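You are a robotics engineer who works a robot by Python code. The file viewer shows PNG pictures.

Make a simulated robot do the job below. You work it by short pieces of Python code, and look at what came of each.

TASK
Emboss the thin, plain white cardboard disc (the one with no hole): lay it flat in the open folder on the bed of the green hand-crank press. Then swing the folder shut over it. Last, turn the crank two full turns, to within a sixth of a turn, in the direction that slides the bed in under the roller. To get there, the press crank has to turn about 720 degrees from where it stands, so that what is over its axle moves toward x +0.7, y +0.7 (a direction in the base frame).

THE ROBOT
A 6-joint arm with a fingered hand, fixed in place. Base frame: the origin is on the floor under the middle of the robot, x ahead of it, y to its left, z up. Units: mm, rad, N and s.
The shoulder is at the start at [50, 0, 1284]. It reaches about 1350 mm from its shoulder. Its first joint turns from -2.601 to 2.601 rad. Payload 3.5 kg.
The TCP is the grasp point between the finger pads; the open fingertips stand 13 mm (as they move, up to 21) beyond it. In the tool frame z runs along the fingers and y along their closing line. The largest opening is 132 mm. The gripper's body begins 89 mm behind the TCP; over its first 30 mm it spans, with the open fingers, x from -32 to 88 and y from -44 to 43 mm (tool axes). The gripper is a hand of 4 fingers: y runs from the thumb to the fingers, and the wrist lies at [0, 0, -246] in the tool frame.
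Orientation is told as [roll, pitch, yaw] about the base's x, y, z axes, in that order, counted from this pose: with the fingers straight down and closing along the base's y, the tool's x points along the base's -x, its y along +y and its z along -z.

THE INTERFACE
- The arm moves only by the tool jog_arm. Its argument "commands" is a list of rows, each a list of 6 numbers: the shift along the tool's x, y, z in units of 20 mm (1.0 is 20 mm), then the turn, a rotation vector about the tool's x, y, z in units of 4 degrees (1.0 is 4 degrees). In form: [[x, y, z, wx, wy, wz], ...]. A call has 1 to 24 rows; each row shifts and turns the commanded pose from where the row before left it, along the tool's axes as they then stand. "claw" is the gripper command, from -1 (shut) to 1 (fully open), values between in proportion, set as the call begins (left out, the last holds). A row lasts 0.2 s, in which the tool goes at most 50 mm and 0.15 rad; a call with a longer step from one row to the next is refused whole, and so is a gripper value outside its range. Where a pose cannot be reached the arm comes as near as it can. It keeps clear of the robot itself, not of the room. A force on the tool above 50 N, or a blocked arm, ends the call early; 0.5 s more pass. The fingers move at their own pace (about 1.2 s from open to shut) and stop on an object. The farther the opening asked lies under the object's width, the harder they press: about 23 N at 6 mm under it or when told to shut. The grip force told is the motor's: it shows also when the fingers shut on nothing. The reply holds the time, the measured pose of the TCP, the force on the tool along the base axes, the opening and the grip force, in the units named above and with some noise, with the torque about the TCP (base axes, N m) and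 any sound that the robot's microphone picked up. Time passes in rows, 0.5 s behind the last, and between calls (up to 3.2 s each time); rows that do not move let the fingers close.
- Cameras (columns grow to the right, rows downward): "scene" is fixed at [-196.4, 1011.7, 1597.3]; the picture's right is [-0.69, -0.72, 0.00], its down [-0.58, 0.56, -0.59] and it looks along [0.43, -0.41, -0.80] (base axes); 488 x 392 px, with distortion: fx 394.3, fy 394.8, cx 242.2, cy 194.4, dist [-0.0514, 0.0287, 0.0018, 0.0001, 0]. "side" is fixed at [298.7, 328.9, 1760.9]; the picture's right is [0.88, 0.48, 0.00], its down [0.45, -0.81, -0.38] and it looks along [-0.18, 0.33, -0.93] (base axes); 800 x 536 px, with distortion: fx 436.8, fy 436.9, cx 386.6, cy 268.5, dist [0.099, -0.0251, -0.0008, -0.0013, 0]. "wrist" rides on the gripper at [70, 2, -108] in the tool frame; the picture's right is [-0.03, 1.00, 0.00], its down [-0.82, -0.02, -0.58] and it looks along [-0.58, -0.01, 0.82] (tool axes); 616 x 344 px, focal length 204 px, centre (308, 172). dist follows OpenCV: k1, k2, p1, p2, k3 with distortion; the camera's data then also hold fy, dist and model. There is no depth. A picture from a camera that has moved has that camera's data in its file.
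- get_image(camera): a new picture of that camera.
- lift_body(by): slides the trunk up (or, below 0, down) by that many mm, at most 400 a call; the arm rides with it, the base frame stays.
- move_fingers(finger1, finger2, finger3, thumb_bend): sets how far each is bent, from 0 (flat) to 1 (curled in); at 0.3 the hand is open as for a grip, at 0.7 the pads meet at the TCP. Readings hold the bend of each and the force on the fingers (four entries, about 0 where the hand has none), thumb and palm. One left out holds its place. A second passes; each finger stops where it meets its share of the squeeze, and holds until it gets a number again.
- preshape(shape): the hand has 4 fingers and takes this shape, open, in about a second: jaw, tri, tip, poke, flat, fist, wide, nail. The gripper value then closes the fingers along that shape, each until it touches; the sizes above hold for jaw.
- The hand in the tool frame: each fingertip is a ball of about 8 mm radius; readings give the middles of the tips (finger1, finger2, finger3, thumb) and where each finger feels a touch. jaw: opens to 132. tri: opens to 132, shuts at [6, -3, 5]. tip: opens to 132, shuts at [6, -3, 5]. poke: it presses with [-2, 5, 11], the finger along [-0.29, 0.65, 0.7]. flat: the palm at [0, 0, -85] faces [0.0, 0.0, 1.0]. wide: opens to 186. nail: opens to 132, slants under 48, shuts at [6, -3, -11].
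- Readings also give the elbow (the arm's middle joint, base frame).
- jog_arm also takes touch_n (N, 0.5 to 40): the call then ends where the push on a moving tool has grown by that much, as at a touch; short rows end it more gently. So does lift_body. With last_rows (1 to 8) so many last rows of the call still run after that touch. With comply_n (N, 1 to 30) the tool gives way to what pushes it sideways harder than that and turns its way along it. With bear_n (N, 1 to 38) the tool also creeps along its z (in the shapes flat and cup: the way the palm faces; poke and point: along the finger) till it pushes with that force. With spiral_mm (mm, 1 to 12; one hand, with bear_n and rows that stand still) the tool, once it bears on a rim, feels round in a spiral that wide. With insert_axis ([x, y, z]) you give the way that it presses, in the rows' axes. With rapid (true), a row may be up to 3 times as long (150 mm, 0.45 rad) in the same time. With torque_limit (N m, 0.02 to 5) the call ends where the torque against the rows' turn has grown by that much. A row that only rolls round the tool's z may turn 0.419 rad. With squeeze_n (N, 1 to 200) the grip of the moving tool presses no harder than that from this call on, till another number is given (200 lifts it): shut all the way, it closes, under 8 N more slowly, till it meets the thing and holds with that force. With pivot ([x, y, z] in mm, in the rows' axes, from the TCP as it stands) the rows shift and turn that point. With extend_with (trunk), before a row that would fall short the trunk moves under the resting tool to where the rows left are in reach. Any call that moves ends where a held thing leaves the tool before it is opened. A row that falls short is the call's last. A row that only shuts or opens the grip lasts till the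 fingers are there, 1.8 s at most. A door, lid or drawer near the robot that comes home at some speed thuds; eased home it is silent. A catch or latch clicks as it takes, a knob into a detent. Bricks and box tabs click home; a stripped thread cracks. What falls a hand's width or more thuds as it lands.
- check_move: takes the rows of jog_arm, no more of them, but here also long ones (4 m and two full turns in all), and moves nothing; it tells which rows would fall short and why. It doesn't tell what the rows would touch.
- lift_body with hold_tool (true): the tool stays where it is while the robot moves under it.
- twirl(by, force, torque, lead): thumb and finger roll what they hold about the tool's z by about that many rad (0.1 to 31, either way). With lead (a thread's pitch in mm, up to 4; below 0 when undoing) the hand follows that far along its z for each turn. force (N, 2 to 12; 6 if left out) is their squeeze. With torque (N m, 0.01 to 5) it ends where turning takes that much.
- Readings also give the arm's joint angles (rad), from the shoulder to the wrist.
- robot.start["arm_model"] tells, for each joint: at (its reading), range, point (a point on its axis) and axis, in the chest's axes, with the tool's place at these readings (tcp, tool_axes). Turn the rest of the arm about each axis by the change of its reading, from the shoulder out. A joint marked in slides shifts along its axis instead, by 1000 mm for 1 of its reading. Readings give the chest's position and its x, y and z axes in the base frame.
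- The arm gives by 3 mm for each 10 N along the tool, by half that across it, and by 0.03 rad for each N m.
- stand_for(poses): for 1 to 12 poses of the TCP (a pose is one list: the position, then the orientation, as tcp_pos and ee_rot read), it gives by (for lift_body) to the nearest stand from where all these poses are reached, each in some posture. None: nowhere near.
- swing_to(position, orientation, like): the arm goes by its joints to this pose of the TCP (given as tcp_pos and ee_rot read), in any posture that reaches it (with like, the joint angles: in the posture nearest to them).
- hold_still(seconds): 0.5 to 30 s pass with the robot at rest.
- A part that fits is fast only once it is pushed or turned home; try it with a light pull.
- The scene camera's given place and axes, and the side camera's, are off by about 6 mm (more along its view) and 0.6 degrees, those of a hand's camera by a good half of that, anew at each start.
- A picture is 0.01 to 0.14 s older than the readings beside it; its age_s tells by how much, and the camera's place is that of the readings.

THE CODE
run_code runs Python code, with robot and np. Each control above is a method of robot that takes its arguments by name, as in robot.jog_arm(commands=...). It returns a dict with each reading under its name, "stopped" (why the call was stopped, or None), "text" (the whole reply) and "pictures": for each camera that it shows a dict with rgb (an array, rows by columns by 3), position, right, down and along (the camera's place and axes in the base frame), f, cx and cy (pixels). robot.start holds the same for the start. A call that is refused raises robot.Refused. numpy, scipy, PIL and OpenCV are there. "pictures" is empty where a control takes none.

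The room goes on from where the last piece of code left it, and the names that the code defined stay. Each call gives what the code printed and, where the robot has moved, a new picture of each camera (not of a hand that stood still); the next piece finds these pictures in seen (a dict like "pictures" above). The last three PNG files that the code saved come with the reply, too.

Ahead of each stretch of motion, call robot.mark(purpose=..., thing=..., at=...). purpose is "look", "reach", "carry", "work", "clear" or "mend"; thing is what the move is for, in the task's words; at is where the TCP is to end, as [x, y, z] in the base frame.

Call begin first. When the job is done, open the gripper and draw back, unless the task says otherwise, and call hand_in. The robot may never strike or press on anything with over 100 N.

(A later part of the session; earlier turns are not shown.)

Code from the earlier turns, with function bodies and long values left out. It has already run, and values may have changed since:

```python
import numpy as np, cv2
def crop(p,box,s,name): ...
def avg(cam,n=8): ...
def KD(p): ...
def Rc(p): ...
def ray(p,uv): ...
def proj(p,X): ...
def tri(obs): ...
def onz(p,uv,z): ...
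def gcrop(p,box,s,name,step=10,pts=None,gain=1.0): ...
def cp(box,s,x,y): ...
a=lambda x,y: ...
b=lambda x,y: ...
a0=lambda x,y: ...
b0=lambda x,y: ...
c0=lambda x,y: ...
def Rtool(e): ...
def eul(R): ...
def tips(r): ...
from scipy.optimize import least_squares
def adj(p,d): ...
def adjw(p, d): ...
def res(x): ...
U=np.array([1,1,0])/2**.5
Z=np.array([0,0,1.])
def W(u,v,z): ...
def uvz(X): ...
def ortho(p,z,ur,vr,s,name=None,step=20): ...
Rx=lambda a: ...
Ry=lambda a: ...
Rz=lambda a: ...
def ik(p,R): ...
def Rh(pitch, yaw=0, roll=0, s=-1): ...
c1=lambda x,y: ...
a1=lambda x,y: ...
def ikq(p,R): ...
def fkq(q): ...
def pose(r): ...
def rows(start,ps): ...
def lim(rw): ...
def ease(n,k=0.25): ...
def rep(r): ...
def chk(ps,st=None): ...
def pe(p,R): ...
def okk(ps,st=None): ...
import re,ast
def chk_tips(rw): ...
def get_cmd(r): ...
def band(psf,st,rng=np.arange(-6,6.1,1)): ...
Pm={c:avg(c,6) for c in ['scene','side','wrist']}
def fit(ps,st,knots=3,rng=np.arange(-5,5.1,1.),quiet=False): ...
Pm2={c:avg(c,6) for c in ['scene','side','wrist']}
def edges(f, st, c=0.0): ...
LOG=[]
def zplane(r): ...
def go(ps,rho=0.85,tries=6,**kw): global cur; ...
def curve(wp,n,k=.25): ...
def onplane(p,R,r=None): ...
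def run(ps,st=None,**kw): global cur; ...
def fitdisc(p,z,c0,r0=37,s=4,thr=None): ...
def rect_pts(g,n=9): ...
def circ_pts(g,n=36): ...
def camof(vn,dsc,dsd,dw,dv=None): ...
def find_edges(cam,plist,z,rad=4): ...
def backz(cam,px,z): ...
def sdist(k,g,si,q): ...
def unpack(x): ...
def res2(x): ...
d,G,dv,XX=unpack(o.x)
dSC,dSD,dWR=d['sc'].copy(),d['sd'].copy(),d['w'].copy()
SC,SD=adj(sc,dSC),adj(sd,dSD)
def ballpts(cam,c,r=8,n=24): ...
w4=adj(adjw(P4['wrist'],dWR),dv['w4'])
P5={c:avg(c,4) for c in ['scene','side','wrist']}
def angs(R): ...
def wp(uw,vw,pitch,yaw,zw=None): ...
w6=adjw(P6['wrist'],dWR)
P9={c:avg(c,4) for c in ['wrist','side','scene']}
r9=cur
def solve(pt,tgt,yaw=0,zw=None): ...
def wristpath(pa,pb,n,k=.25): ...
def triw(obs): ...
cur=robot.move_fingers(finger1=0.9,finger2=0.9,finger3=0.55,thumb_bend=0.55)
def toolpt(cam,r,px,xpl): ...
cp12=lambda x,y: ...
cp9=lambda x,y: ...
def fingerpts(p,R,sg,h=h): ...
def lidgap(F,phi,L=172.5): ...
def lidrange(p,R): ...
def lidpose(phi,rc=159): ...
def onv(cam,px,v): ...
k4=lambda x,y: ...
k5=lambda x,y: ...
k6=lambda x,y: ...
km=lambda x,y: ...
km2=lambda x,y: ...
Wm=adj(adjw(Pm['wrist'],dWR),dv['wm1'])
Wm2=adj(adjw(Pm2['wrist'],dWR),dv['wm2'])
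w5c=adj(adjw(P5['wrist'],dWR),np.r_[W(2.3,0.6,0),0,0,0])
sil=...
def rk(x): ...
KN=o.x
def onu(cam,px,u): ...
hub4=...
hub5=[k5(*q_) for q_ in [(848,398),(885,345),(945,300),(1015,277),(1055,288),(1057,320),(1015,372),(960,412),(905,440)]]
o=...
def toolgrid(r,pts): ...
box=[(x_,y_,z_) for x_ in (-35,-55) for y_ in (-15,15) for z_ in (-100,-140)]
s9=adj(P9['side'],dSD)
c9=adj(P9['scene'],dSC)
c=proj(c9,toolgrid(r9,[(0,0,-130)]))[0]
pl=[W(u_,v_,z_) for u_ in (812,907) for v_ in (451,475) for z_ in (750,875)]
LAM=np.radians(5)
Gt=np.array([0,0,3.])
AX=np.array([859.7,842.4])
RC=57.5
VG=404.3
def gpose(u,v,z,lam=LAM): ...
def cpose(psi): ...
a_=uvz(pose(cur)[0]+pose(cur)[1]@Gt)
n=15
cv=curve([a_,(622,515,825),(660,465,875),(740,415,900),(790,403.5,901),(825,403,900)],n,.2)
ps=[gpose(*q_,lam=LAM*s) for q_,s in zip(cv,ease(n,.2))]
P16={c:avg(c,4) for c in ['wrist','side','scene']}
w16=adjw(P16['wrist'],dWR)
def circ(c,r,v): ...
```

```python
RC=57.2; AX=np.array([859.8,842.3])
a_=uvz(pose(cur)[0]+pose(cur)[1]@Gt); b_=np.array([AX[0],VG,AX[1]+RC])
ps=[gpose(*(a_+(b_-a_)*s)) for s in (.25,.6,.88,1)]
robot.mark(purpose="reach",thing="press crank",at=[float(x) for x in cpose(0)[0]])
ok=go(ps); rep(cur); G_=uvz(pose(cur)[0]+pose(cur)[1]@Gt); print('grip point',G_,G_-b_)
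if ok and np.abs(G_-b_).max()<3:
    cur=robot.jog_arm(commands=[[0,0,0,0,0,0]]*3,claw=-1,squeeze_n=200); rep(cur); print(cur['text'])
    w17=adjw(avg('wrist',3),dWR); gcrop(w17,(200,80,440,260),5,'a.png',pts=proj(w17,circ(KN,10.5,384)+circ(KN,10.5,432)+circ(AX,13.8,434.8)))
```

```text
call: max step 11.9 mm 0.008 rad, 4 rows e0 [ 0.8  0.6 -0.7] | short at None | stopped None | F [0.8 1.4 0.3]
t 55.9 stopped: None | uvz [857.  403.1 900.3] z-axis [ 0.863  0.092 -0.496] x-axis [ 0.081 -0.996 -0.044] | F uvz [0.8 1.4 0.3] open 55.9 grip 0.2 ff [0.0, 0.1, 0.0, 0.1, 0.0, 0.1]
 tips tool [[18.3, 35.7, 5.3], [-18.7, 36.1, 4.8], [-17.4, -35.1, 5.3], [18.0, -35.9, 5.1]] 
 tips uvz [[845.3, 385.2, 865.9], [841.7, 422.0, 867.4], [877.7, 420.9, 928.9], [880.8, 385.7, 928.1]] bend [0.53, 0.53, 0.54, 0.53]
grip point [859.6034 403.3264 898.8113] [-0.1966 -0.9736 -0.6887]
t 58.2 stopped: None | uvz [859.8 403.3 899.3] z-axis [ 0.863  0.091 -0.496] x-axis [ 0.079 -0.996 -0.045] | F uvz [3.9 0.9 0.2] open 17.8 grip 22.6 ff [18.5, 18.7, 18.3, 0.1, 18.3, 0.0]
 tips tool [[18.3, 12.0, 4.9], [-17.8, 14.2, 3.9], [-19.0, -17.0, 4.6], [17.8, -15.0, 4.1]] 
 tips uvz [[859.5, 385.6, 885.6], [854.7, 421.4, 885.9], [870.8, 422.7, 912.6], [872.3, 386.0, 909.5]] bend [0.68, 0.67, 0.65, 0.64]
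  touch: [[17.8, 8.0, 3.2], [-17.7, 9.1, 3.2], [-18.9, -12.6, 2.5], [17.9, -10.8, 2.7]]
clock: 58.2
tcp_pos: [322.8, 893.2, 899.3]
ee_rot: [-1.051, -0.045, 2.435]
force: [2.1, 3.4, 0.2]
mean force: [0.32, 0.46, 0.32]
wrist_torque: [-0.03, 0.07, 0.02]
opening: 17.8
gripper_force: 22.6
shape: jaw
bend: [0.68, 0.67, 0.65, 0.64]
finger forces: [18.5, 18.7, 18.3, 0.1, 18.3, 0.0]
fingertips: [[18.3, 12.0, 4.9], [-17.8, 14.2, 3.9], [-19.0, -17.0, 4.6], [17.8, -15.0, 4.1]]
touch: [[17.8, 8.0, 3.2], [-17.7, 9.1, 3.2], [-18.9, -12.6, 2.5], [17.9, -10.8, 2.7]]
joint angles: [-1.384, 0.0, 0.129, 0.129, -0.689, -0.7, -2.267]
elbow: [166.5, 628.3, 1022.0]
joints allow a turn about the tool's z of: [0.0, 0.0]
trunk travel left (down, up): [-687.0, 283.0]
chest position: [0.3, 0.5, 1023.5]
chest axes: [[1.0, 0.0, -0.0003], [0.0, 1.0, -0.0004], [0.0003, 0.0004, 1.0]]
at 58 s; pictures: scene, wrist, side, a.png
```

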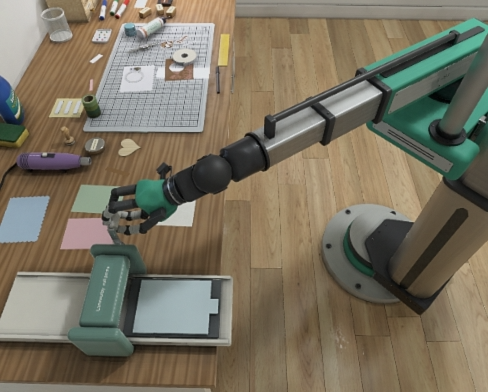

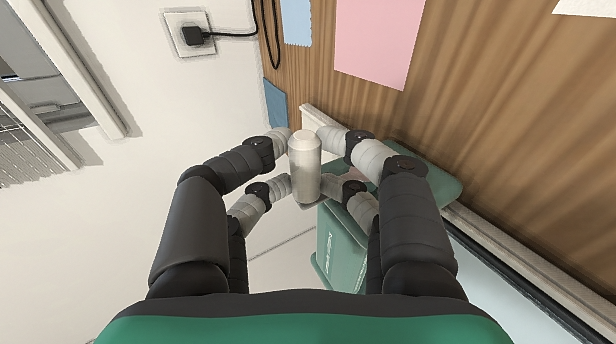

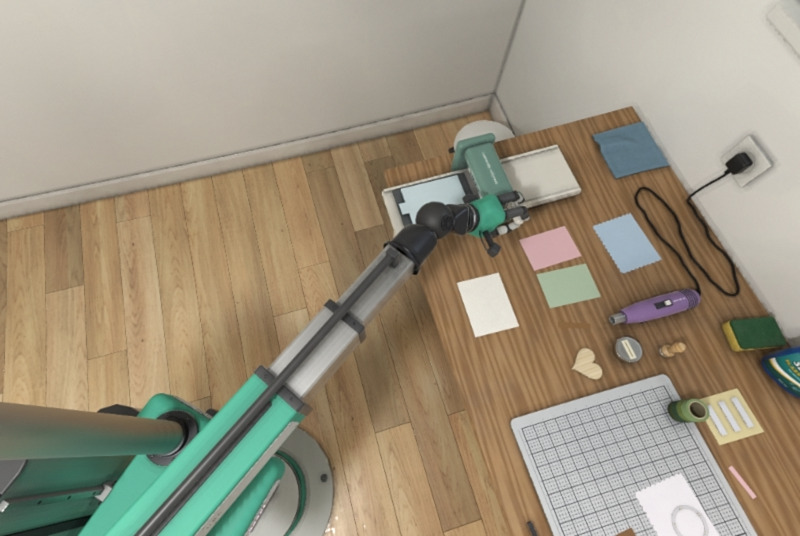

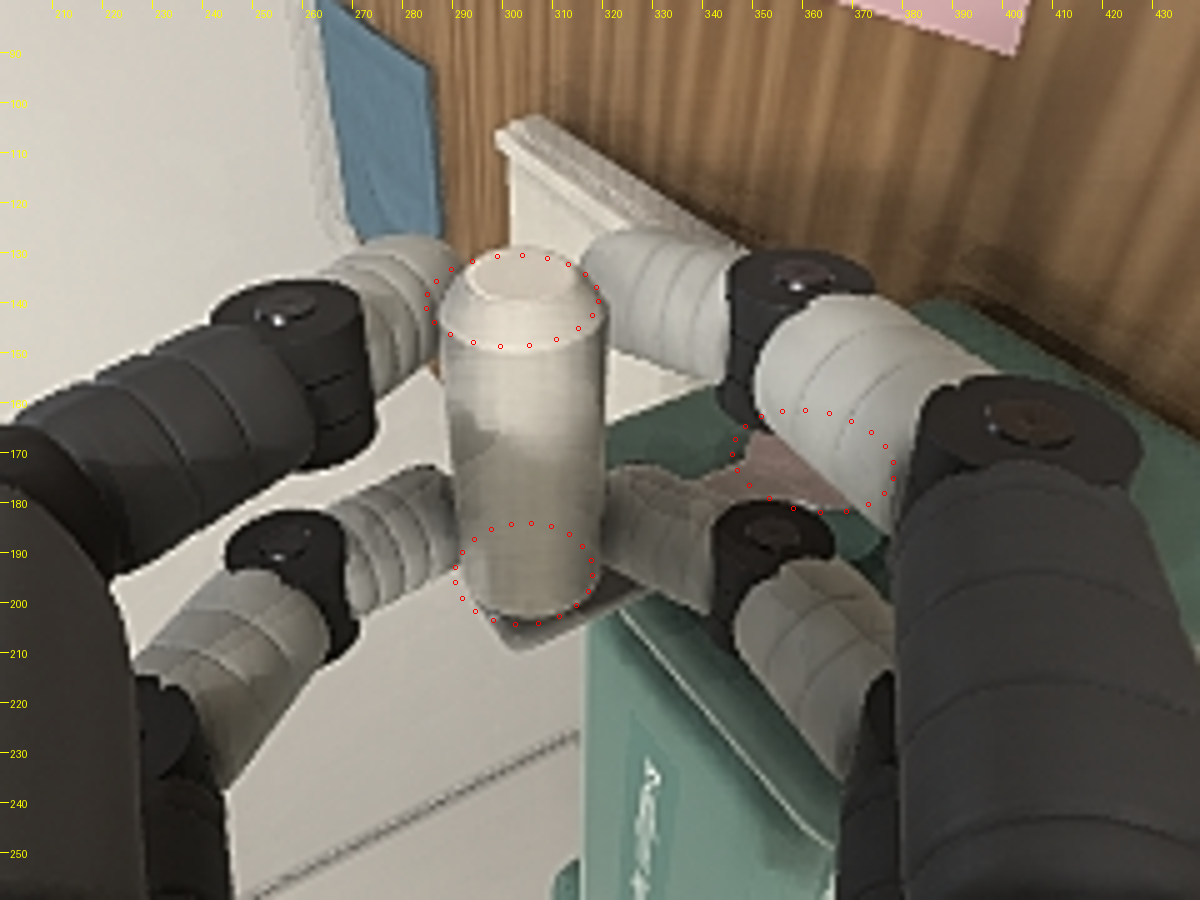

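```python
r17=cur
ke=toolpt(w17,r17,cp((200,80),5,522,277),22.4); kb=toolpt(w17,r17,cp((200,80),5,529,570),-28.5); print(ke,kb)
p,R=pose(cur); print('model knob in tool',R.T@(W(859.8,403.3,899.5)-p))
Gt=np.array([0,-0.8,1.0]); VG=403.8
def gpose(u,v,z,lam=LAM):
    f=lambda t:(W(u,v,z)-Rh(t,0)@Ry(-lam)@(Gt+[0,0,246.3]))[2]-zplane(cur)
    from scipy.optimize import brentq
    R=Rh(brentq(f,0,88),0)@Ry(-lam); return W(u,v,z)-R@Gt,R
PSI=0.
def crank(psis,rho=.85,tries=8,**kw):
    global cur,PSI
    psis=list(psis)
    for t in range(tries):
        st=get_cmd(cur); ez=float(np.clip((st[0]-246.3*st[1][:,2])[2]-zplane(cur),-3,3)); part=psis[:24]
        ps=[(p+ez*rho**(k+1)*Z,R) for k,(p,R) in enumerate(map(cpose,part))]
        rw=rows(st,ps); cur=robot.jog_arm(commands=rw,**kw); LOG.append(cur)
        m_=re.search(r'approached as far as the arm can: row (\d+)',cur['text'])
        p,R=pose(cur); G_=uvz(p+R@Gt); q_=G_[[0,2]]-AX; ang=np.degrees(np.arctan2(*q_)); ref=part[int(m_.group(1))-1] if m_ else part[-1]
        PSI=ang+360*round((ref-ang)/360); F=uvz(cur['force']); n_=q_/np.linalg.norm(q_)
        print('  call',lim(rw),'ez %.1f'%ez,'short',m_.group(1) if m_ else None,'stop',cur['stopped'],'| psi %.1f r %.1f v %.1f | Ft %.1f Fr %.1f Fv %.1f'%(PSI,np.linalg.norm(q_),G_[1],F[0]*n_[1]-F[2]*n_[0],F[[0,2]]@n_,F[1]),cur['finger forces'],cur['opening'])
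        if cur['stopped'] or np.linalg.norm(F)>30: return False
        psis=psis[int(m_.group(1))-1:] if m_ else psis[24:]
        if not psis: return True
    return False
robot.mark(purpose="work",thing="press crank",at=[float(x) for x in cpose(720)[0]])
ok=crank([5,13,23,34,45,56,67,78,90]); rep(cur)
```

```text
[22.4  0.7 -3. ] [-28.5   0.2   2.5]
model knob in tool [ 0.0213 -0.1526 -0.1384]
  call max step 11.9 mm 0.069 rad, 9 rows ez 0.8 short None stop stopped in row 5: the held thing left the tool; the commanded pose is now the measured one | psi 23.7 r 57.2 v 403.9 | Ft 1.1 Fr -0.7 Fv 0.6 [0.0, 0.0, 0.1, 0.0, 0.0, 0.1] 3.2
t 59.5 stopped: stopped in row 5: the held thing left the tool; the commanded pose is now the measured one | uvz [881.6 403.8 894.5] z-axis [ 0.851  0.09  -0.518] x-axis [ 0.076 -0.996 -0.049] | F uvz [ 0.7  0.6 -1.1] open 3.2 grip 0.1 ff [0.0, 0.0, 0.1, 0.0, 0.0, 0.1]
 tips tool [[18.4, 10.2, 5.0], [-18.0, 12.6, 5.2], [-18.2, -8.2, 6.0], [17.4, -9.3, 5.5]] 
 tips uvz [[881.9, 386.0, 882.3], [878.1, 422.3, 881.9], [889.5, 422.5, 899.3], [892.4, 387.0, 898.7]] bend [0.68, 0.67, 0.7, 0.69]
at 60 s; pictures: scene, wrist, side
```

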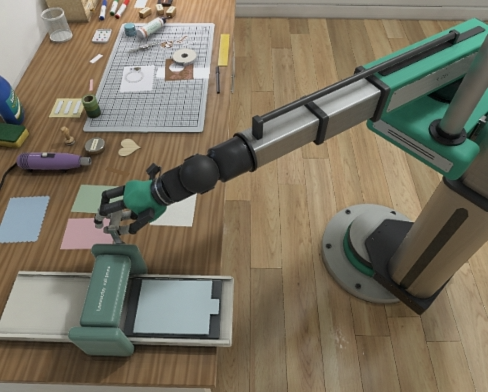

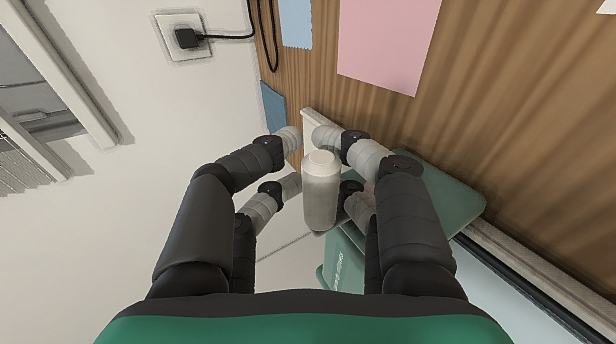

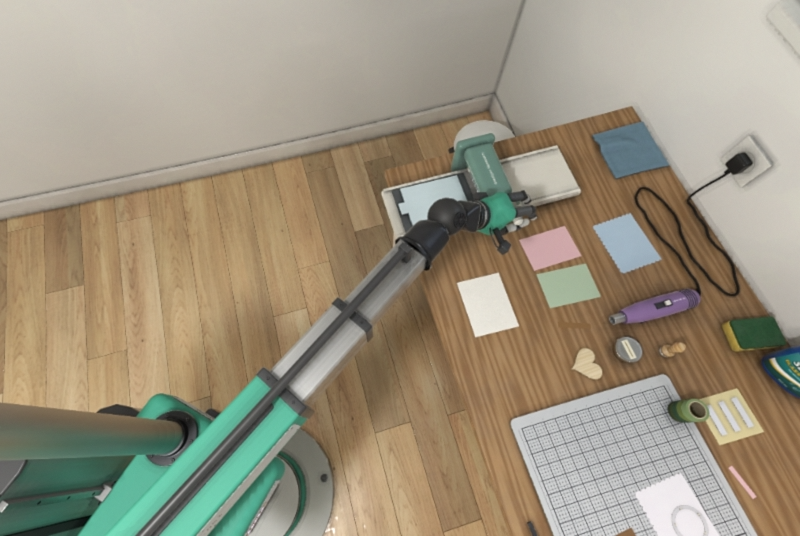

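```python
print(cur['text'])
P18={c:avg(c,4) for c in ['wrist','side','scene']}; r18=cur; w18=adjw(P18['wrist'],dWR)
gcrop(w18,(200,90,440,280),5,'a.png',pts=proj(w18,circ(KN,10.5,384)+circ(KN,10.5,432)+circ(AX,13.8,434.8)))
ortho(adj(P18['scene'],dSC),783,(590,900),(440,660),4,'b.png',20)
ortho(adj(P16['scene'],dSC),783,(590,900),(440,660),4,'c.png',20)
```

```text
clock: 59.5
tcp_pos: [337.8, 908.9, 894.5]
ee_rot: [-1.026, -0.049, 2.432]
force: [0.1, 0.9, -1.1]
wrist_torque: [-0.02, 0.02, 0.01]
opening: 3.2
gripper_force: 0.1
shape: jaw
bend: [0.68, 0.67, 0.7, 0.69]
finger forces: [0.0, 0.0, 0.1, 0.0, 0.0, 0.1]
fingertips: [[18.4, 10.2, 5.0], [-18.0, 12.6, 5.2], [-18.2, -8.2, 6.0], [17.4, -9.3, 5.5]]
joint angles: [-1.367, 0.0, 0.141, 0.141, -0.648, -0.705, -2.302]
elbow: [184.6, 648.2, 1022.0]
joints allow a turn about the tool's z of: [5.236, -0.698]
trunk travel left (down, up): [-687.0, 283.0]
chest position: [0.4, 0.4, 1023.6]
chest axes: [[1.0, 0.0, -0.0004], [0.0, 1.0, -0.0003], [0.0004, 0.0003, 1.0]]
stopped in row 5: the held thing left the tool; the commanded pose is now the measured one
at 60 s; pictures: a.png, b.png, c.png
```

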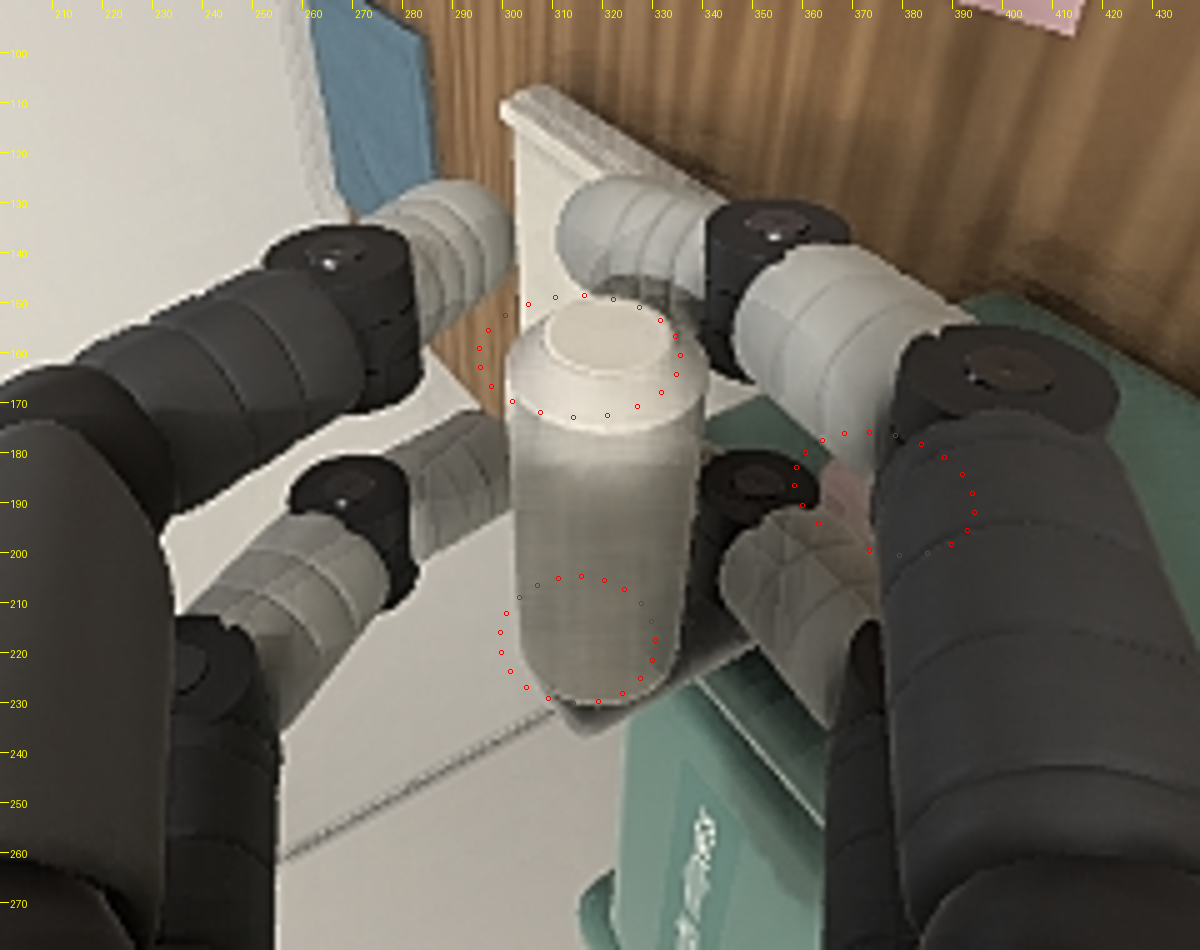

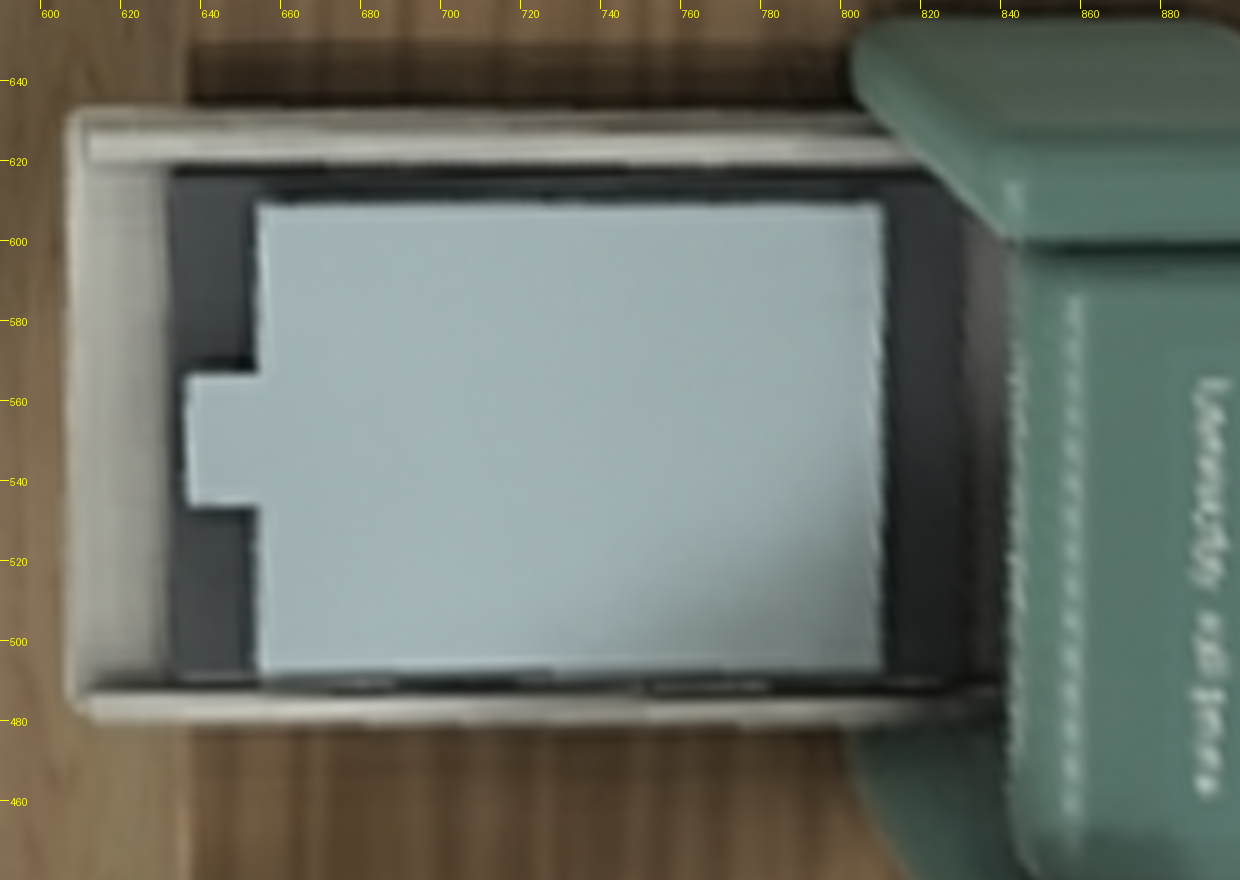

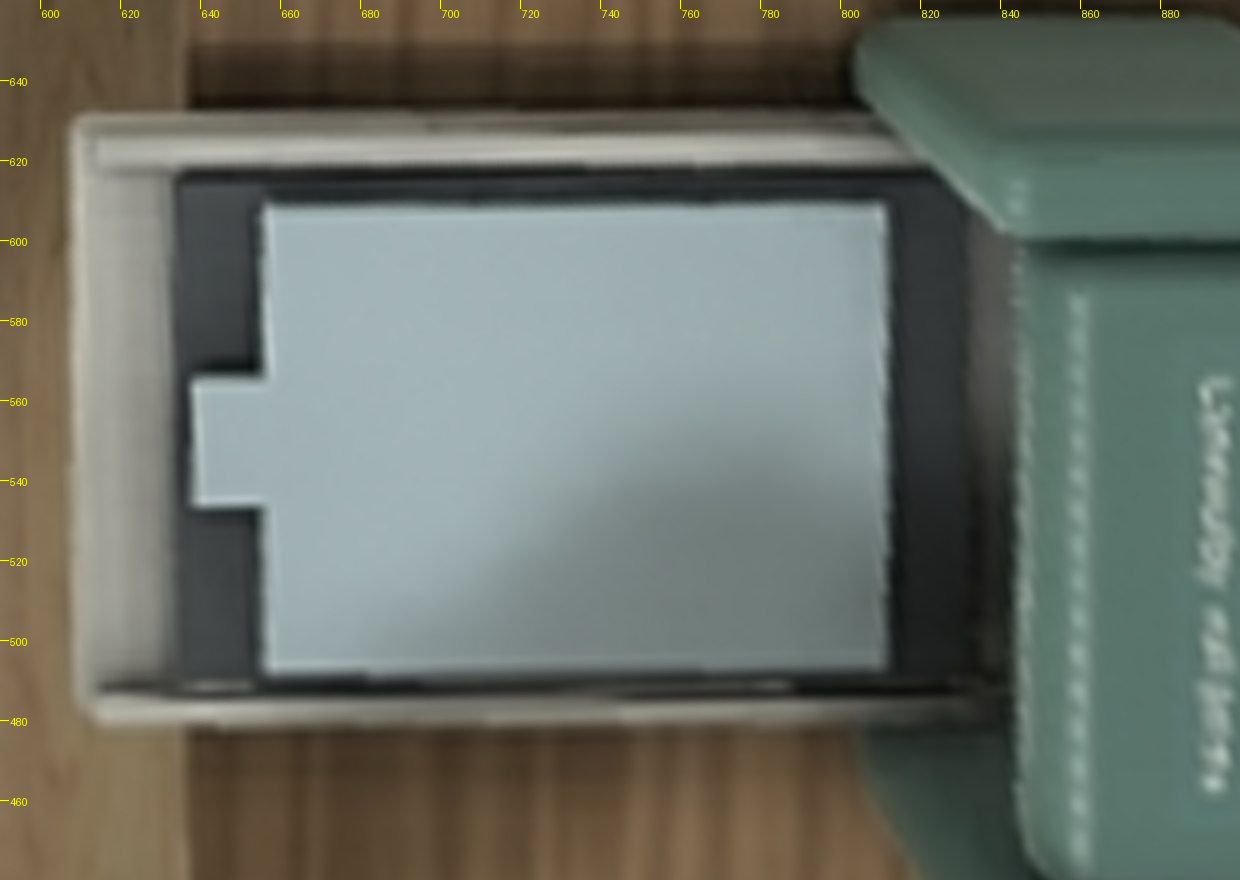

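```python
for v_,px in ((381,(607,338)),(432,(600,645))): print('knob now',onv(w18,cp((200,90),5,*px),v_))
print('knob before',onv(w16,cp((200,60),5,415,278),381),onv(w17,cp((200,80),5,522,277),381))
def shift(a_,b_,box):
    f=lambda p:np.asarray(p['rgb']).mean(2)[box[1]:box[3],box[0]:box[2]].astype(np.float32)
    M=np.eye(2,3,dtype=np.float32); return cv2.findTransformECC(f(a_),f(b_),M,cv2.MOTION_TRANSLATION,(3,200,1e-6),None,1)[1][:,2].round(2)
print('scene press',shift(P16['scene'],P18['scene'],(65,300,135,362)),'tray',shift(P16['scene'],P18['scene'],(205,272,240,350)),'mat',shift(P16['scene'],P18['scene'],(90,30,200,130)))
print('side tray',shift(P16['side'],P18['side'],(545,140,590,200)),'mat',shift(P16['side'],P18['side'],(520,400,650,500)))
def gp(u,v,z,lam,zw,G=np.array([0,0,4.5]),s=-1):
    th_=np.degrees(np.arcsin((zw-z)/((246.3+G[2])*np.cos(lam)))); R=Rh(th_,0,0,s)@Ry(s*lam); return W(u,v,z)-R@G,R
for lam,zw in ((20,990),(25,985),(30,978),(35,968)):
    Q=np.array([ikq(*gp(AX[0]+RC*np.sin(t),408,AX[1]+RC*np.cos(t),np.radians(lam),zw)) for t in np.radians(np.arange(0,360,30))])
    print(lam,'j4',np.degrees(Q[:,3]).round(0),'\n   j5',np.degrees(Q[:,4]).round(0),'\n   j6',np.degrees(Q[:,5]).round(0))
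```

```text
knob now [857.  381.  898.5]
knob now [857.1 432.  898.2]
knob before [858.9 381.  899.2] [859. 381. 899.]
scene press [ 0.57 -0.24] tray [0.57 0.34] mat [-0.  0.]
side tray [-0.11  0.79] mat [ 0. -0.]
20 j4 [-22. -17. -10.  -3.   2.   6.   7.   4.  -1.  -9. -16. -22.] 
   j5 [23. 24. 29. 36. 45. 52. 55. 52. 45. 37. 30. 25.] 
   j6 [-148. -153. -158. -161. -162. -162. -161. -159. -157. -154. -150. -147.]
25 j4 [-6. -1.  4.  8. 11. 13. 14. 12.  7.  2. -4. -7.] 
   j5 [20. 22. 27. 35. 44. 52. 55. 52. 44. 35. 27. 22.] 
   j6 [-164. -168. -170. -171. -169. -167. -166. -165. -164. -163. -162. -162.]
30 j4 [14. 17. 18. 18. 20. 21. 21. 20. 16. 13. 11. 11.] 
   j5 [19. 21. 27. 35. 44. 52. 56. 52. 43. 34. 26. 20.] 
   j6 [ 176.  175.  176.  180. -176. -173. -170. -171. -172. -174. -176. -180.]
35 j4 [34. 35. 32. 29. 28. 28. 28. 27. 25. 24. 26. 30.] 
   j5 [19. 22. 27. 35. 44. 52. 56. 52. 43. 33. 25. 21.] 
   j6 [ 156.  156.  162.  170.  176. -178. -175. -176. -180.  176.  169.  161.]
at 60 s; pictures: none, as the robot has not moved
```

```python
AX=np.array([857.8,841.9]); VG=409.; L2=np.radians(42); ZW2=940.; G2=np.array([0,0,4.5])
Q=np.array([ikq(*gp(AX[0]+RC*np.sin(t),VG,AX[1]+RC*np.cos(t),L2,ZW2,s=1)) for t in np.radians(np.arange(0,360,30))])
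print('r',Q[:,1].round(0),'\nj4',np.degrees(Q[:,3]).round(0),'\nj5',np.degrees(Q[:,4]).round(0),'\nj6',np.degrees(Q[:,5]).round(0))
def handpts(p,R,h):
    out=[]
    for x_ in (18,-18):
        for sg in (1,-1):
            j=np.array([[h,4.5],[min(h+14,h*.75+19),-14],[h*.4+38,-45],[33,-92]])
            for i in range(3):
                for t in np.linspace(0,1,5): q_=j[i]*(1-t)+j[i+1]*t; out.append((x_,sg*q_[0],q_[1],8+.8*(i+t)))
    out+=[(x_,y_,z_,0) for x_ in (-35,35) for y_ in (-44,44) for z_ in (-89,-138)]+[(-49,0,-106,8),(-49,0,-135,8),(75,0,-115,22),(50,0,-120,10),(0,0,-190,40),(0,0,-246,55)]
    o=np.array(out,float); return uvz(p+o[:,:3]@R.T),o[:,3]
def clear(p,R,h,psi):
    X,r=handpts(p,R,h); k=AX+RC*np.array([np.sin(np.radians(psi)),np.cos(np.radians(psi))])
    box=lambda lo,hi:(np.linalg.norm(np.maximum(0,np.maximum(np.array(lo)-X,X-np.array(hi))),axis=1)-r).min()
    q_=X[:,[0,2]]-AX; d_=(k-AX)/RC; t=np.clip(q_@d_,0,RC+5); dp=np.maximum(0,np.linalg.norm(q_-t[:,None]*d_,axis=1)-np.where(t<10,14,8))
    arm=(np.hypot(dp,np.maximum(0,434.8-X[:,1]))-r).min()
    kn=(np.hypot(np.maximum(0,np.linalg.norm(X[:,[0,2]]-k,axis=1)-10.5),np.maximum(0,381-X[:,1]))-r).min()
    return dict(table=round((X[:,2]-r).min()-750),plate=round(box([810,451,750],[905,640,875])),arm=round(arm,1),knob=round(kn,1))
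for psi in range(0,360,30):
    t=np.radians(psi); print(psi,clear(*gp(AX[0]+RC*np.sin(t),VG,AX[1]+RC*np.cos(t),L2,ZW2,s=1),11,psi))
st=get_cmd(cur); a_=uvz(st[0]+st[1]@Gt); zp=zplane(cur)
out1=[gpose(a_[0]+du,a_[1]+dv_,a_[2]+dz) for du,dv_,dz in [(-6,-.5,2),(-18,-1.5,5),(-36,-3,9),(-56,-6,12),(-76,-10,16)]]
pre=gp(808,405,AX[1]+RC+zp-ZW2,L2,zp,s=1); qa,qb=ikq(*out1[-1]),ikq(*pre); print(qa,qb)
flip=[fkq(qa+(qb-qa)*s) for s in ease(24,.07)]
print(lim(rows(st,out1)),lim(rows(out1[-1],flip)))
for p,R in out1+flip[::3]+[pre,(pre[0]-(zp-ZW2)*Z,pre[1])]: print(uvz(p).round(0),clear(p,R,41,0))
```

```text
r [698. 726. 752. 772. 786. 787. 771. 734. 694. 667. 661. 673.] 
j4 [63. 61. 53. 46. 41. 38. 38. 37. 38. 42. 49. 58.] 
j5 [21. 23. 27. 34. 42. 49. 51. 48. 40. 32. 25. 22.] 
j6 [-57. -53. -41. -28. -17.  -9.  -6.  -8. -14. -24. -37. -50.]
0 {'table': 104, 'plate': 25, 'arm': np.float64(5.2), 'knob': np.float64(-2.2)}
30 {'table': 97, 'plate': 22, 'arm': np.float64(4.4), 'knob': np.float64(-2.2)}
60 {'table': 81, 'plate': 21, 'arm': np.float64(4.4), 'knob': np.float64(-2.2)}
90 {'table': 59, 'plate': 21, 'arm': np.float64(4.4), 'knob': np.float64(-2.2)}
120 {'table': 37, 'plate': 21, 'arm': np.float64(4.4), 'knob': np.float64(-2.2)}
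150 {'table': 18, 'plate': 21, 'arm': np.float64(4.5), 'knob': np.float64(-2.2)}
180 {'table': 11, 'plate': 21, 'arm': np.float64(4.4), 'knob': np.float64(-2.2)}
210 {'table': 18, 'plate': 21, 'arm': np.float64(4.4), 'knob': np.float64(-2.2)}
240 {'table': 37, 'plate': 21, 'arm': np.float64(5.1), 'knob': np.float64(-2.2)}
270 {'table': 59, 'plate': 24, 'arm': np.float64(4.9), 'knob': np.float64(-2.2)}
300 {'table': 81, 'plate': 24, 'arm': np.float64(5.2), 'knob': np.float64(-2.2)}
330 {'table': 97, 'plate': 22, 'arm': np.float64(4.9), 'knob': np.float64(-2.2)}
[   1.422   686.5536 1023.3      -0.781     0.7035   -2.1813] [   1.2176  650.6377 1023.3       1.0783    0.3521   -0.9548]
max step 20.8 mm 0.019 rad, 5 rows max step 10.4 mm 0.135 rad, 24 rows
[875. 404. 896.] {'table': 100, 'plate': 21, 'arm': np.float64(4.7), 'knob': np.float64(20.8)}
[863. 403. 899.] {'table': 103, 'plate': 22, 'arm': np.float64(6.6), 'knob': np.float64(20.4)}
[845. 401. 903.] {'table': 106, 'plate': 23, 'arm': np.float64(18.9), 'knob': np.float64(20.5)}
[825. 398. 906.] {'table': 109, 'plate': 26, 'arm': np.float64(27.3), 'knob': np.float64(22.5)}
[805. 394. 910.] {'table': 113, 'plate': 36, 'arm': np.float64(40.9), 'knob': np.float64(34.6)}
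[804. 396. 907.] {'table': 109, 'plate': 34, 'arm': np.float64(39.6), 'knob': np.float64(31.2)}
[797. 405. 892.] {'table': 94, 'plate': 26, 'arm': np.float64(34.9), 'knob': np.float64(19.1)}
[791. 416. 888.] {'table': 96, 'plate': 29, 'arm': np.float64(35.4), 'knob': np.float64(20.8)}
[786. 425. 893.] {'table': 113, 'plate': 37, 'arm': np.float64(38.1), 'knob': np.float64(21.2)}
[784. 431. 906.] {'table': 119, 'plate': 47, 'arm': np.float64(41.3), 'knob': np.float64(24.0)}
[786. 431. 925.] {'table': 127, 'plate': 40, 'arm': np.float64(44.2), 'knob': np.float64(27.6)}
[791. 425. 948.] {'table': 143, 'plate': 43, 'arm': np.float64(47.8), 'knob': np.float64(32.1)}
[800. 411. 972.] {'table': 167, 'plate': 60, 'arm': np.float64(54.1), 'knob': np.float64(39.0)}
[805. 402. 983.] {'table': 175, 'plate': 73, 'arm': np.float64(58.8), 'knob': np.float64(43.7)}
[805. 402. 900.] {'table': 92, 'plate': 32, 'arm': np.float64(47.9), 'knob': np.float64(28.8)}
at 60 s; pictures: scene, wrist, side
```

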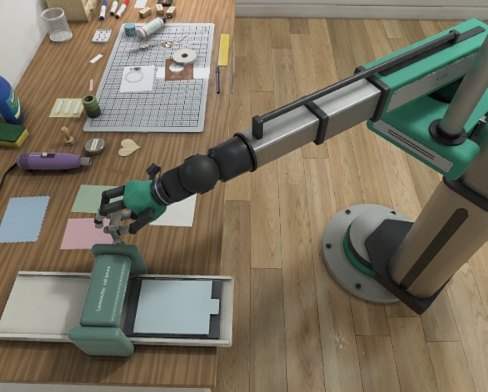

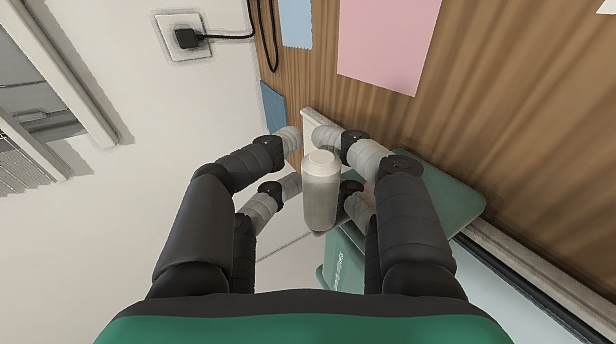

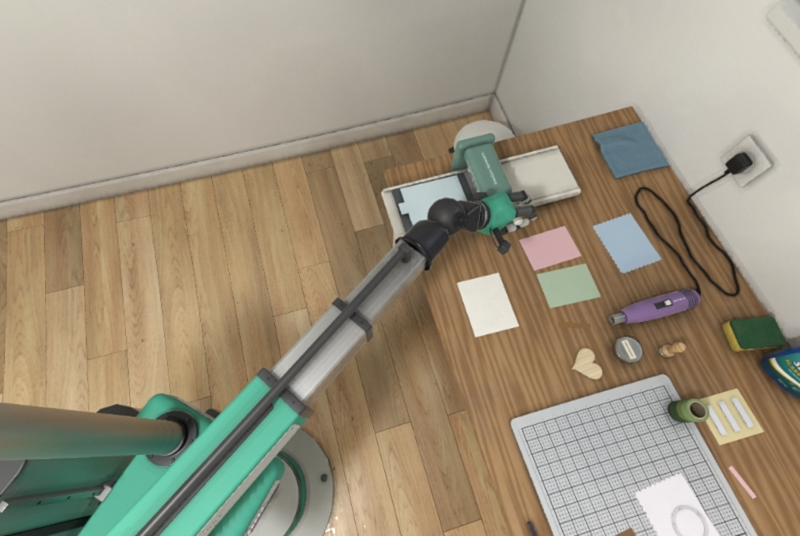

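```python
robot.mark(purpose="mend",thing="press crank",at=[float(x) for x in pre[0]-(zp-ZW2)*Z])
ok=run([st,st]+out1,st,claw=56/66-1); rep(cur)
if ok and np.linalg.norm(cur['force'])<4:
    ok=go(flip); rep(cur)
    if ok:
        cur=robot.lift_body(by=float(ZW2-zplane(cur))); rep(cur)
        P19={c:avg(c,4) for c in ['wrist']}; r19=cur; w19=adjw(P19['wrist'],dWR)
        gcrop(w19,(0,0,616,344),2.5,'a.png',step=20,pts=proj(w19,circ(AX+[0,RC],10.5,384)+circ(AX+[0,RC],10.5,432)+circ(AX,13.8,434.8)))
```

```text
call: max step 20.8 mm 0.019 rad, 7 rows | short at None | stopped None | F [ 0.4  0.5 -0.2] [0.0, 0.1, 0.0, 0.1, 0.1, 0.1]
t 62.2 stopped: None | uvz [806.5 394.2 909.9] z-axis [ 0.885  0.086 -0.458] x-axis [ 0.078 -0.996 -0.038] | F uvz [ 0.4  0.5 -0.2] open 55.1 grip 0.0 ff [0.0, 0.1, 0.0, 0.1, 0.1, 0.1]
 tips tool [[18.0, 36.1, 5.3], [-18.4, 35.9, 5.6], [-17.9, -35.6, 4.8], [18.3, -36.4, 5.1]] 
 tips uvz [[796.0, 376.7, 874.7], [793.5, 413.0, 876.1], [825.7, 412.5, 940.0], [829.1, 376.5, 939.2]] bend [0.53, 0.53, 0.53, 0.53]
  call: max step 10.4 mm 0.135 rad, 24 rows e0 [ 0.8  0.8 -0.4] | short at None | stopped None | F [-0.1 -1.   0.5]
t 67.4 stopped: None | uvz [803.6 399.8 982.5] z-axis [ 0.728  0.667 -0.158] x-axis [-0.65   0.745  0.148] | F uvz [-0.1 -1.   0.5] open 55.1 grip 0.1 ff [0.0, 0.0, 0.0, 0.0, 0.0, 0.1]
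 tips tool [[18.0, 36.1, 5.3], [-18.4, 35.9, 5.6], [-17.9, -35.6, 4.8], [18.3, -36.4, 5.1]] 
 tips uvz [[803.5, 416.6, 1019.6], [827.4, 389.6, 1013.9], [811.0, 389.8, 944.3], [787.5, 417.0, 948.9]] bend [0.53, 0.53, 0.53, 0.53]
t 68.8 stopped: None | uvz [804.1 402.3 899. ] z-axis [ 0.726  0.669 -0.162] x-axis [-0.653  0.744  0.145] | F uvz [-0.5  0.1 -0.1] open 55.1 grip 0.1 ff [0.1, 0.0, 0.0, 0.0, 0.0, 0.1]
 tips tool [[18.0, 36.1, 5.3], [-18.4, 35.9, 5.6], [-17.9, -35.6, 4.8], [18.3, -36.4, 5.1]] 
 tips uvz [[804.0, 419.2, 936.0], [827.9, 392.3, 930.5], [811.5, 392.2, 860.9], [787.9, 419.3, 865.3]] bend [0.53, 0.53, 0.53, 0.53]
at 69 s; pictures: scene, wrist, side, a.png
```

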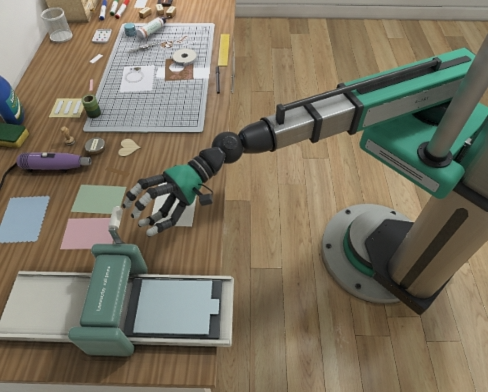

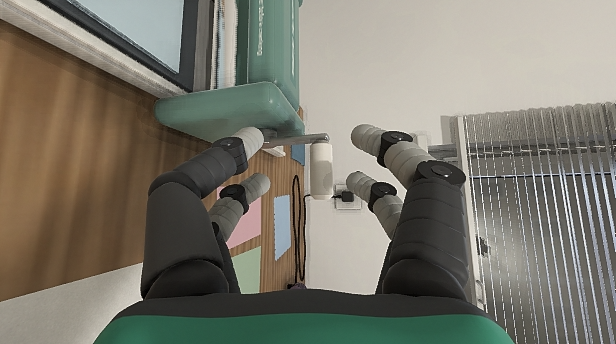

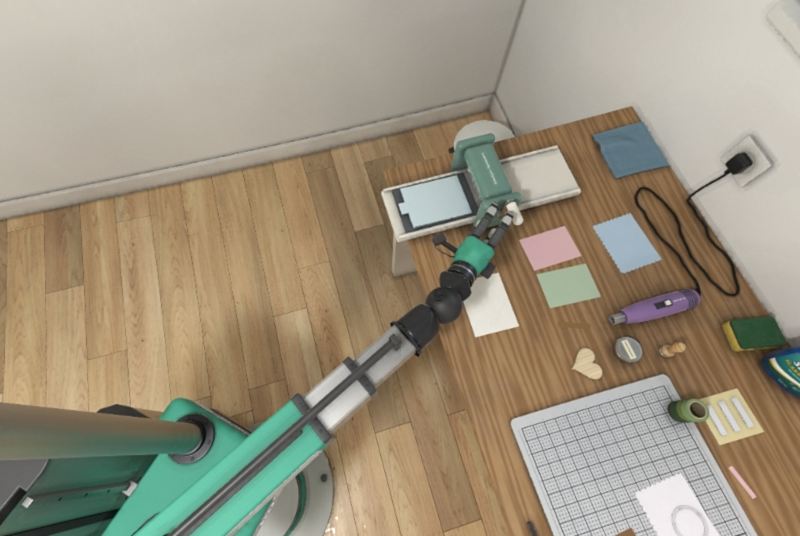

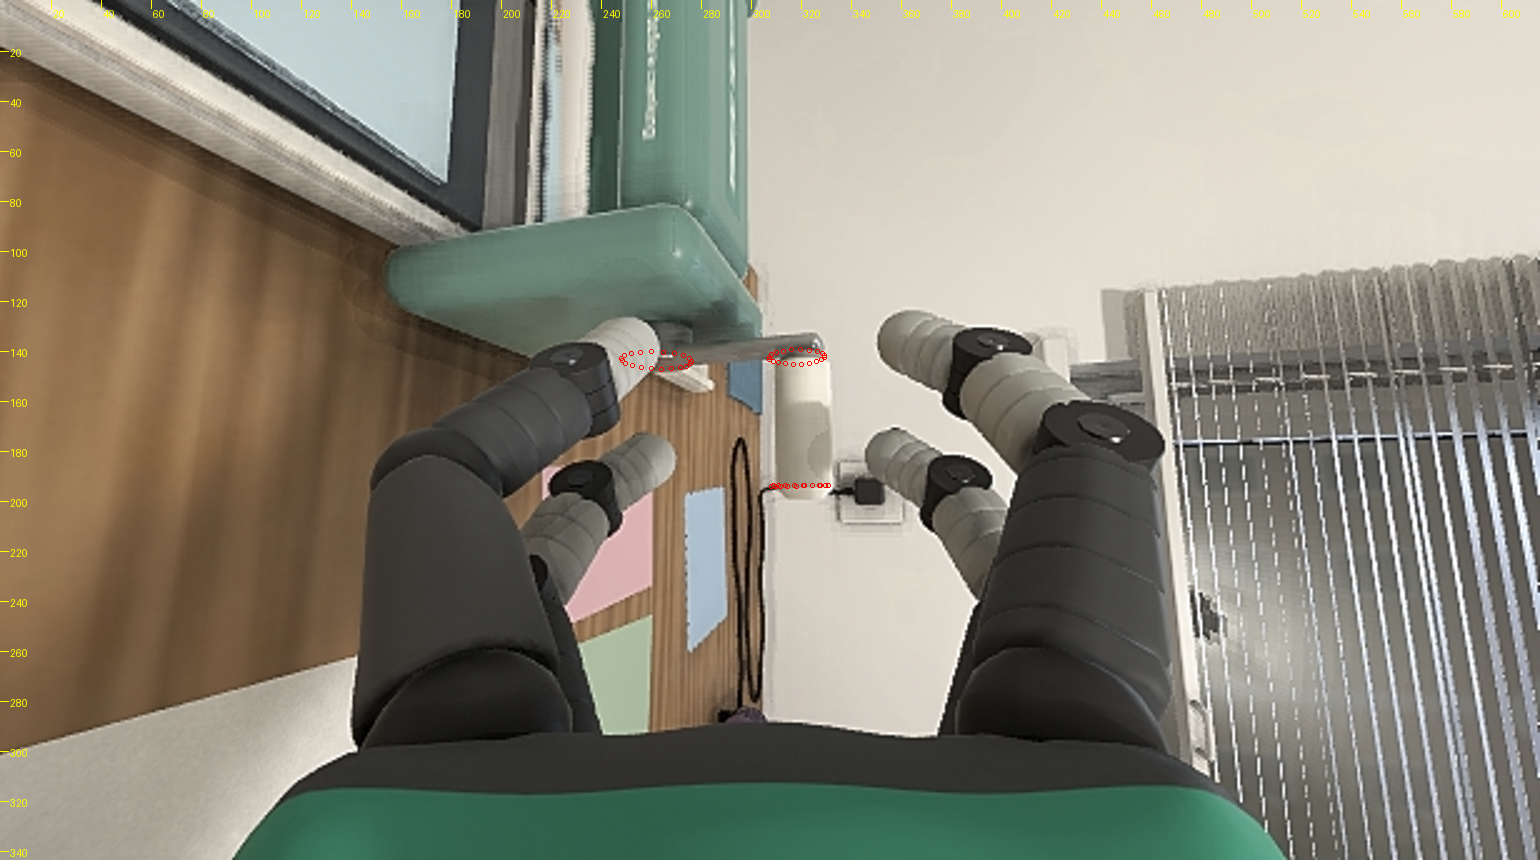

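```python
AX=np.array([858.0,842.3]); Gt=G2.copy()
def gpose(u,v,z): return gp(u,v,z,L2,zplane(cur),G=Gt,s=1)
a_=uvz(pose(cur)[0]+pose(cur)[1]@Gt); b_=np.array([AX[0],VG,AX[1]+RC])
ps=[gpose(*(a_+(b_-a_)*s)) for s in (.18,.46,.74,.93,1)]
robot.mark(purpose="reach",thing="press crank",at=[float(x) for x in cpose(0)[0]])
ok=go(ps); rep(cur); G_=uvz(pose(cur)[0]+pose(cur)[1]@Gt); print('grip point',G_,G_-b_)
if ok and np.abs(G_-b_).max()<3:
    cur=robot.move_fingers(finger1=0.685,finger2=0.685,finger3=0.685,thumb_bend=0.685); rep(cur); print(cur['text'])
    w20=adjw(avg('wrist',3),dWR); r20=cur; gcrop(w20,(200,80,440,260),5,'a.png',pts=proj(w20,circ(AX+[0,RC],10.5,384)+circ(AX+[0,RC],10.5,432)))
```

```text
call: max step 14.2 mm 0.002 rad, 5 rows e0 [-0.3  0.1 -0.3] | short at None | stopped None | F [-0.8  0.5  0.4]
t 70.3 stopped: None | uvz [855.1 406.  898.7] z-axis [ 0.724  0.672 -0.157] x-axis [-0.656  0.741  0.146] | F uvz [-0.8  0.5  0.4] open 55.1 grip 0.1 ff [0.1, 0.1, 0.0, 0.0, 0.0, 0.0]
 tips tool [[18.0, 36.1, 5.3], [-18.4, 35.9, 5.6], [-17.9, -35.6, 4.8], [18.3, -36.4, 5.1]] 
 tips uvz [[854.9, 422.7, 935.8], [878.9, 396.0, 930.2], [862.7, 396.0, 860.6], [839.0, 423.0, 865.0]] bend [0.53, 0.53, 0.53, 0.53]
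grip point [858.3618 408.9726 897.9917] [ 0.3618 -0.0274 -1.5083]
t 71.5 stopped: None | uvz [854.5 406.1 898.8] z-axis [ 0.724  0.672 -0.157] x-axis [-0.656  0.741  0.146] | F uvz [-0.2  1.3  0.4] open 8.9 grip 1.6 ff [2.0, 0.3, 0.1, 0.0, 1.6, 0.1]
 tips tool [[18.5, 14.5, 5.5], [-18.3, 13.2, 6.5], [-18.4, -11.7, 5.7], [19.1, -9.6, 3.2]] 
 tips uvz [[849.5, 423.4, 914.8], [874.1, 396.9, 908.0], [868.2, 396.3, 883.8], [842.3, 422.4, 891.7]] bend [0.66, 0.67, 0.67, 0.68]
  touch: [[16.0, 9.1, 8.2], [-14.9, 7.3, 0.5], -, [15.7, -6.5, 6.5]]
clock: 71.5
tcp_pos: [317.1, 891.4, 898.8]
ee_rot: [1.411, 0.147, -0.061]
force: [-1.1, 0.8, 0.4]
mean force: [-0.33, -0.32, -0.16]
wrist_torque: [0.01, 0.0, -0.01]
opening: 8.9
gripper_force: 1.6
shape: fingers
bend: [0.66, 0.67, 0.67, 0.68]
finger forces: [2.0, 0.3, 0.1, 0.0, 1.6, 0.1]
fingertips: [[18.5, 14.5, 5.5], [-18.3, 13.2, 6.5], [-18.4, -11.7, 5.7], [19.1, -9.6, 3.2]]
touch: [[16.0, 9.1, 8.2], [-14.9, 7.3, 0.5], -, [15.7, -6.5, 6.5]]
joint angles: [-1.194, 0.0, 0.108, 0.108, 1.124, -0.372, -1.0]
elbow: [269.7, 556.0, 937.4]
trunk travel left (down, up): [-604.0, 366.0]
chest position: [0.1, 0.6, 938.3]
chest axes: [[1.0, 0.0, 0.0001], [0.0, 1.0, 0.0001], [-0.0001, -0.0001, 1.0]]
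at 71 s; pictures: scene, wrist, side, a.png
```

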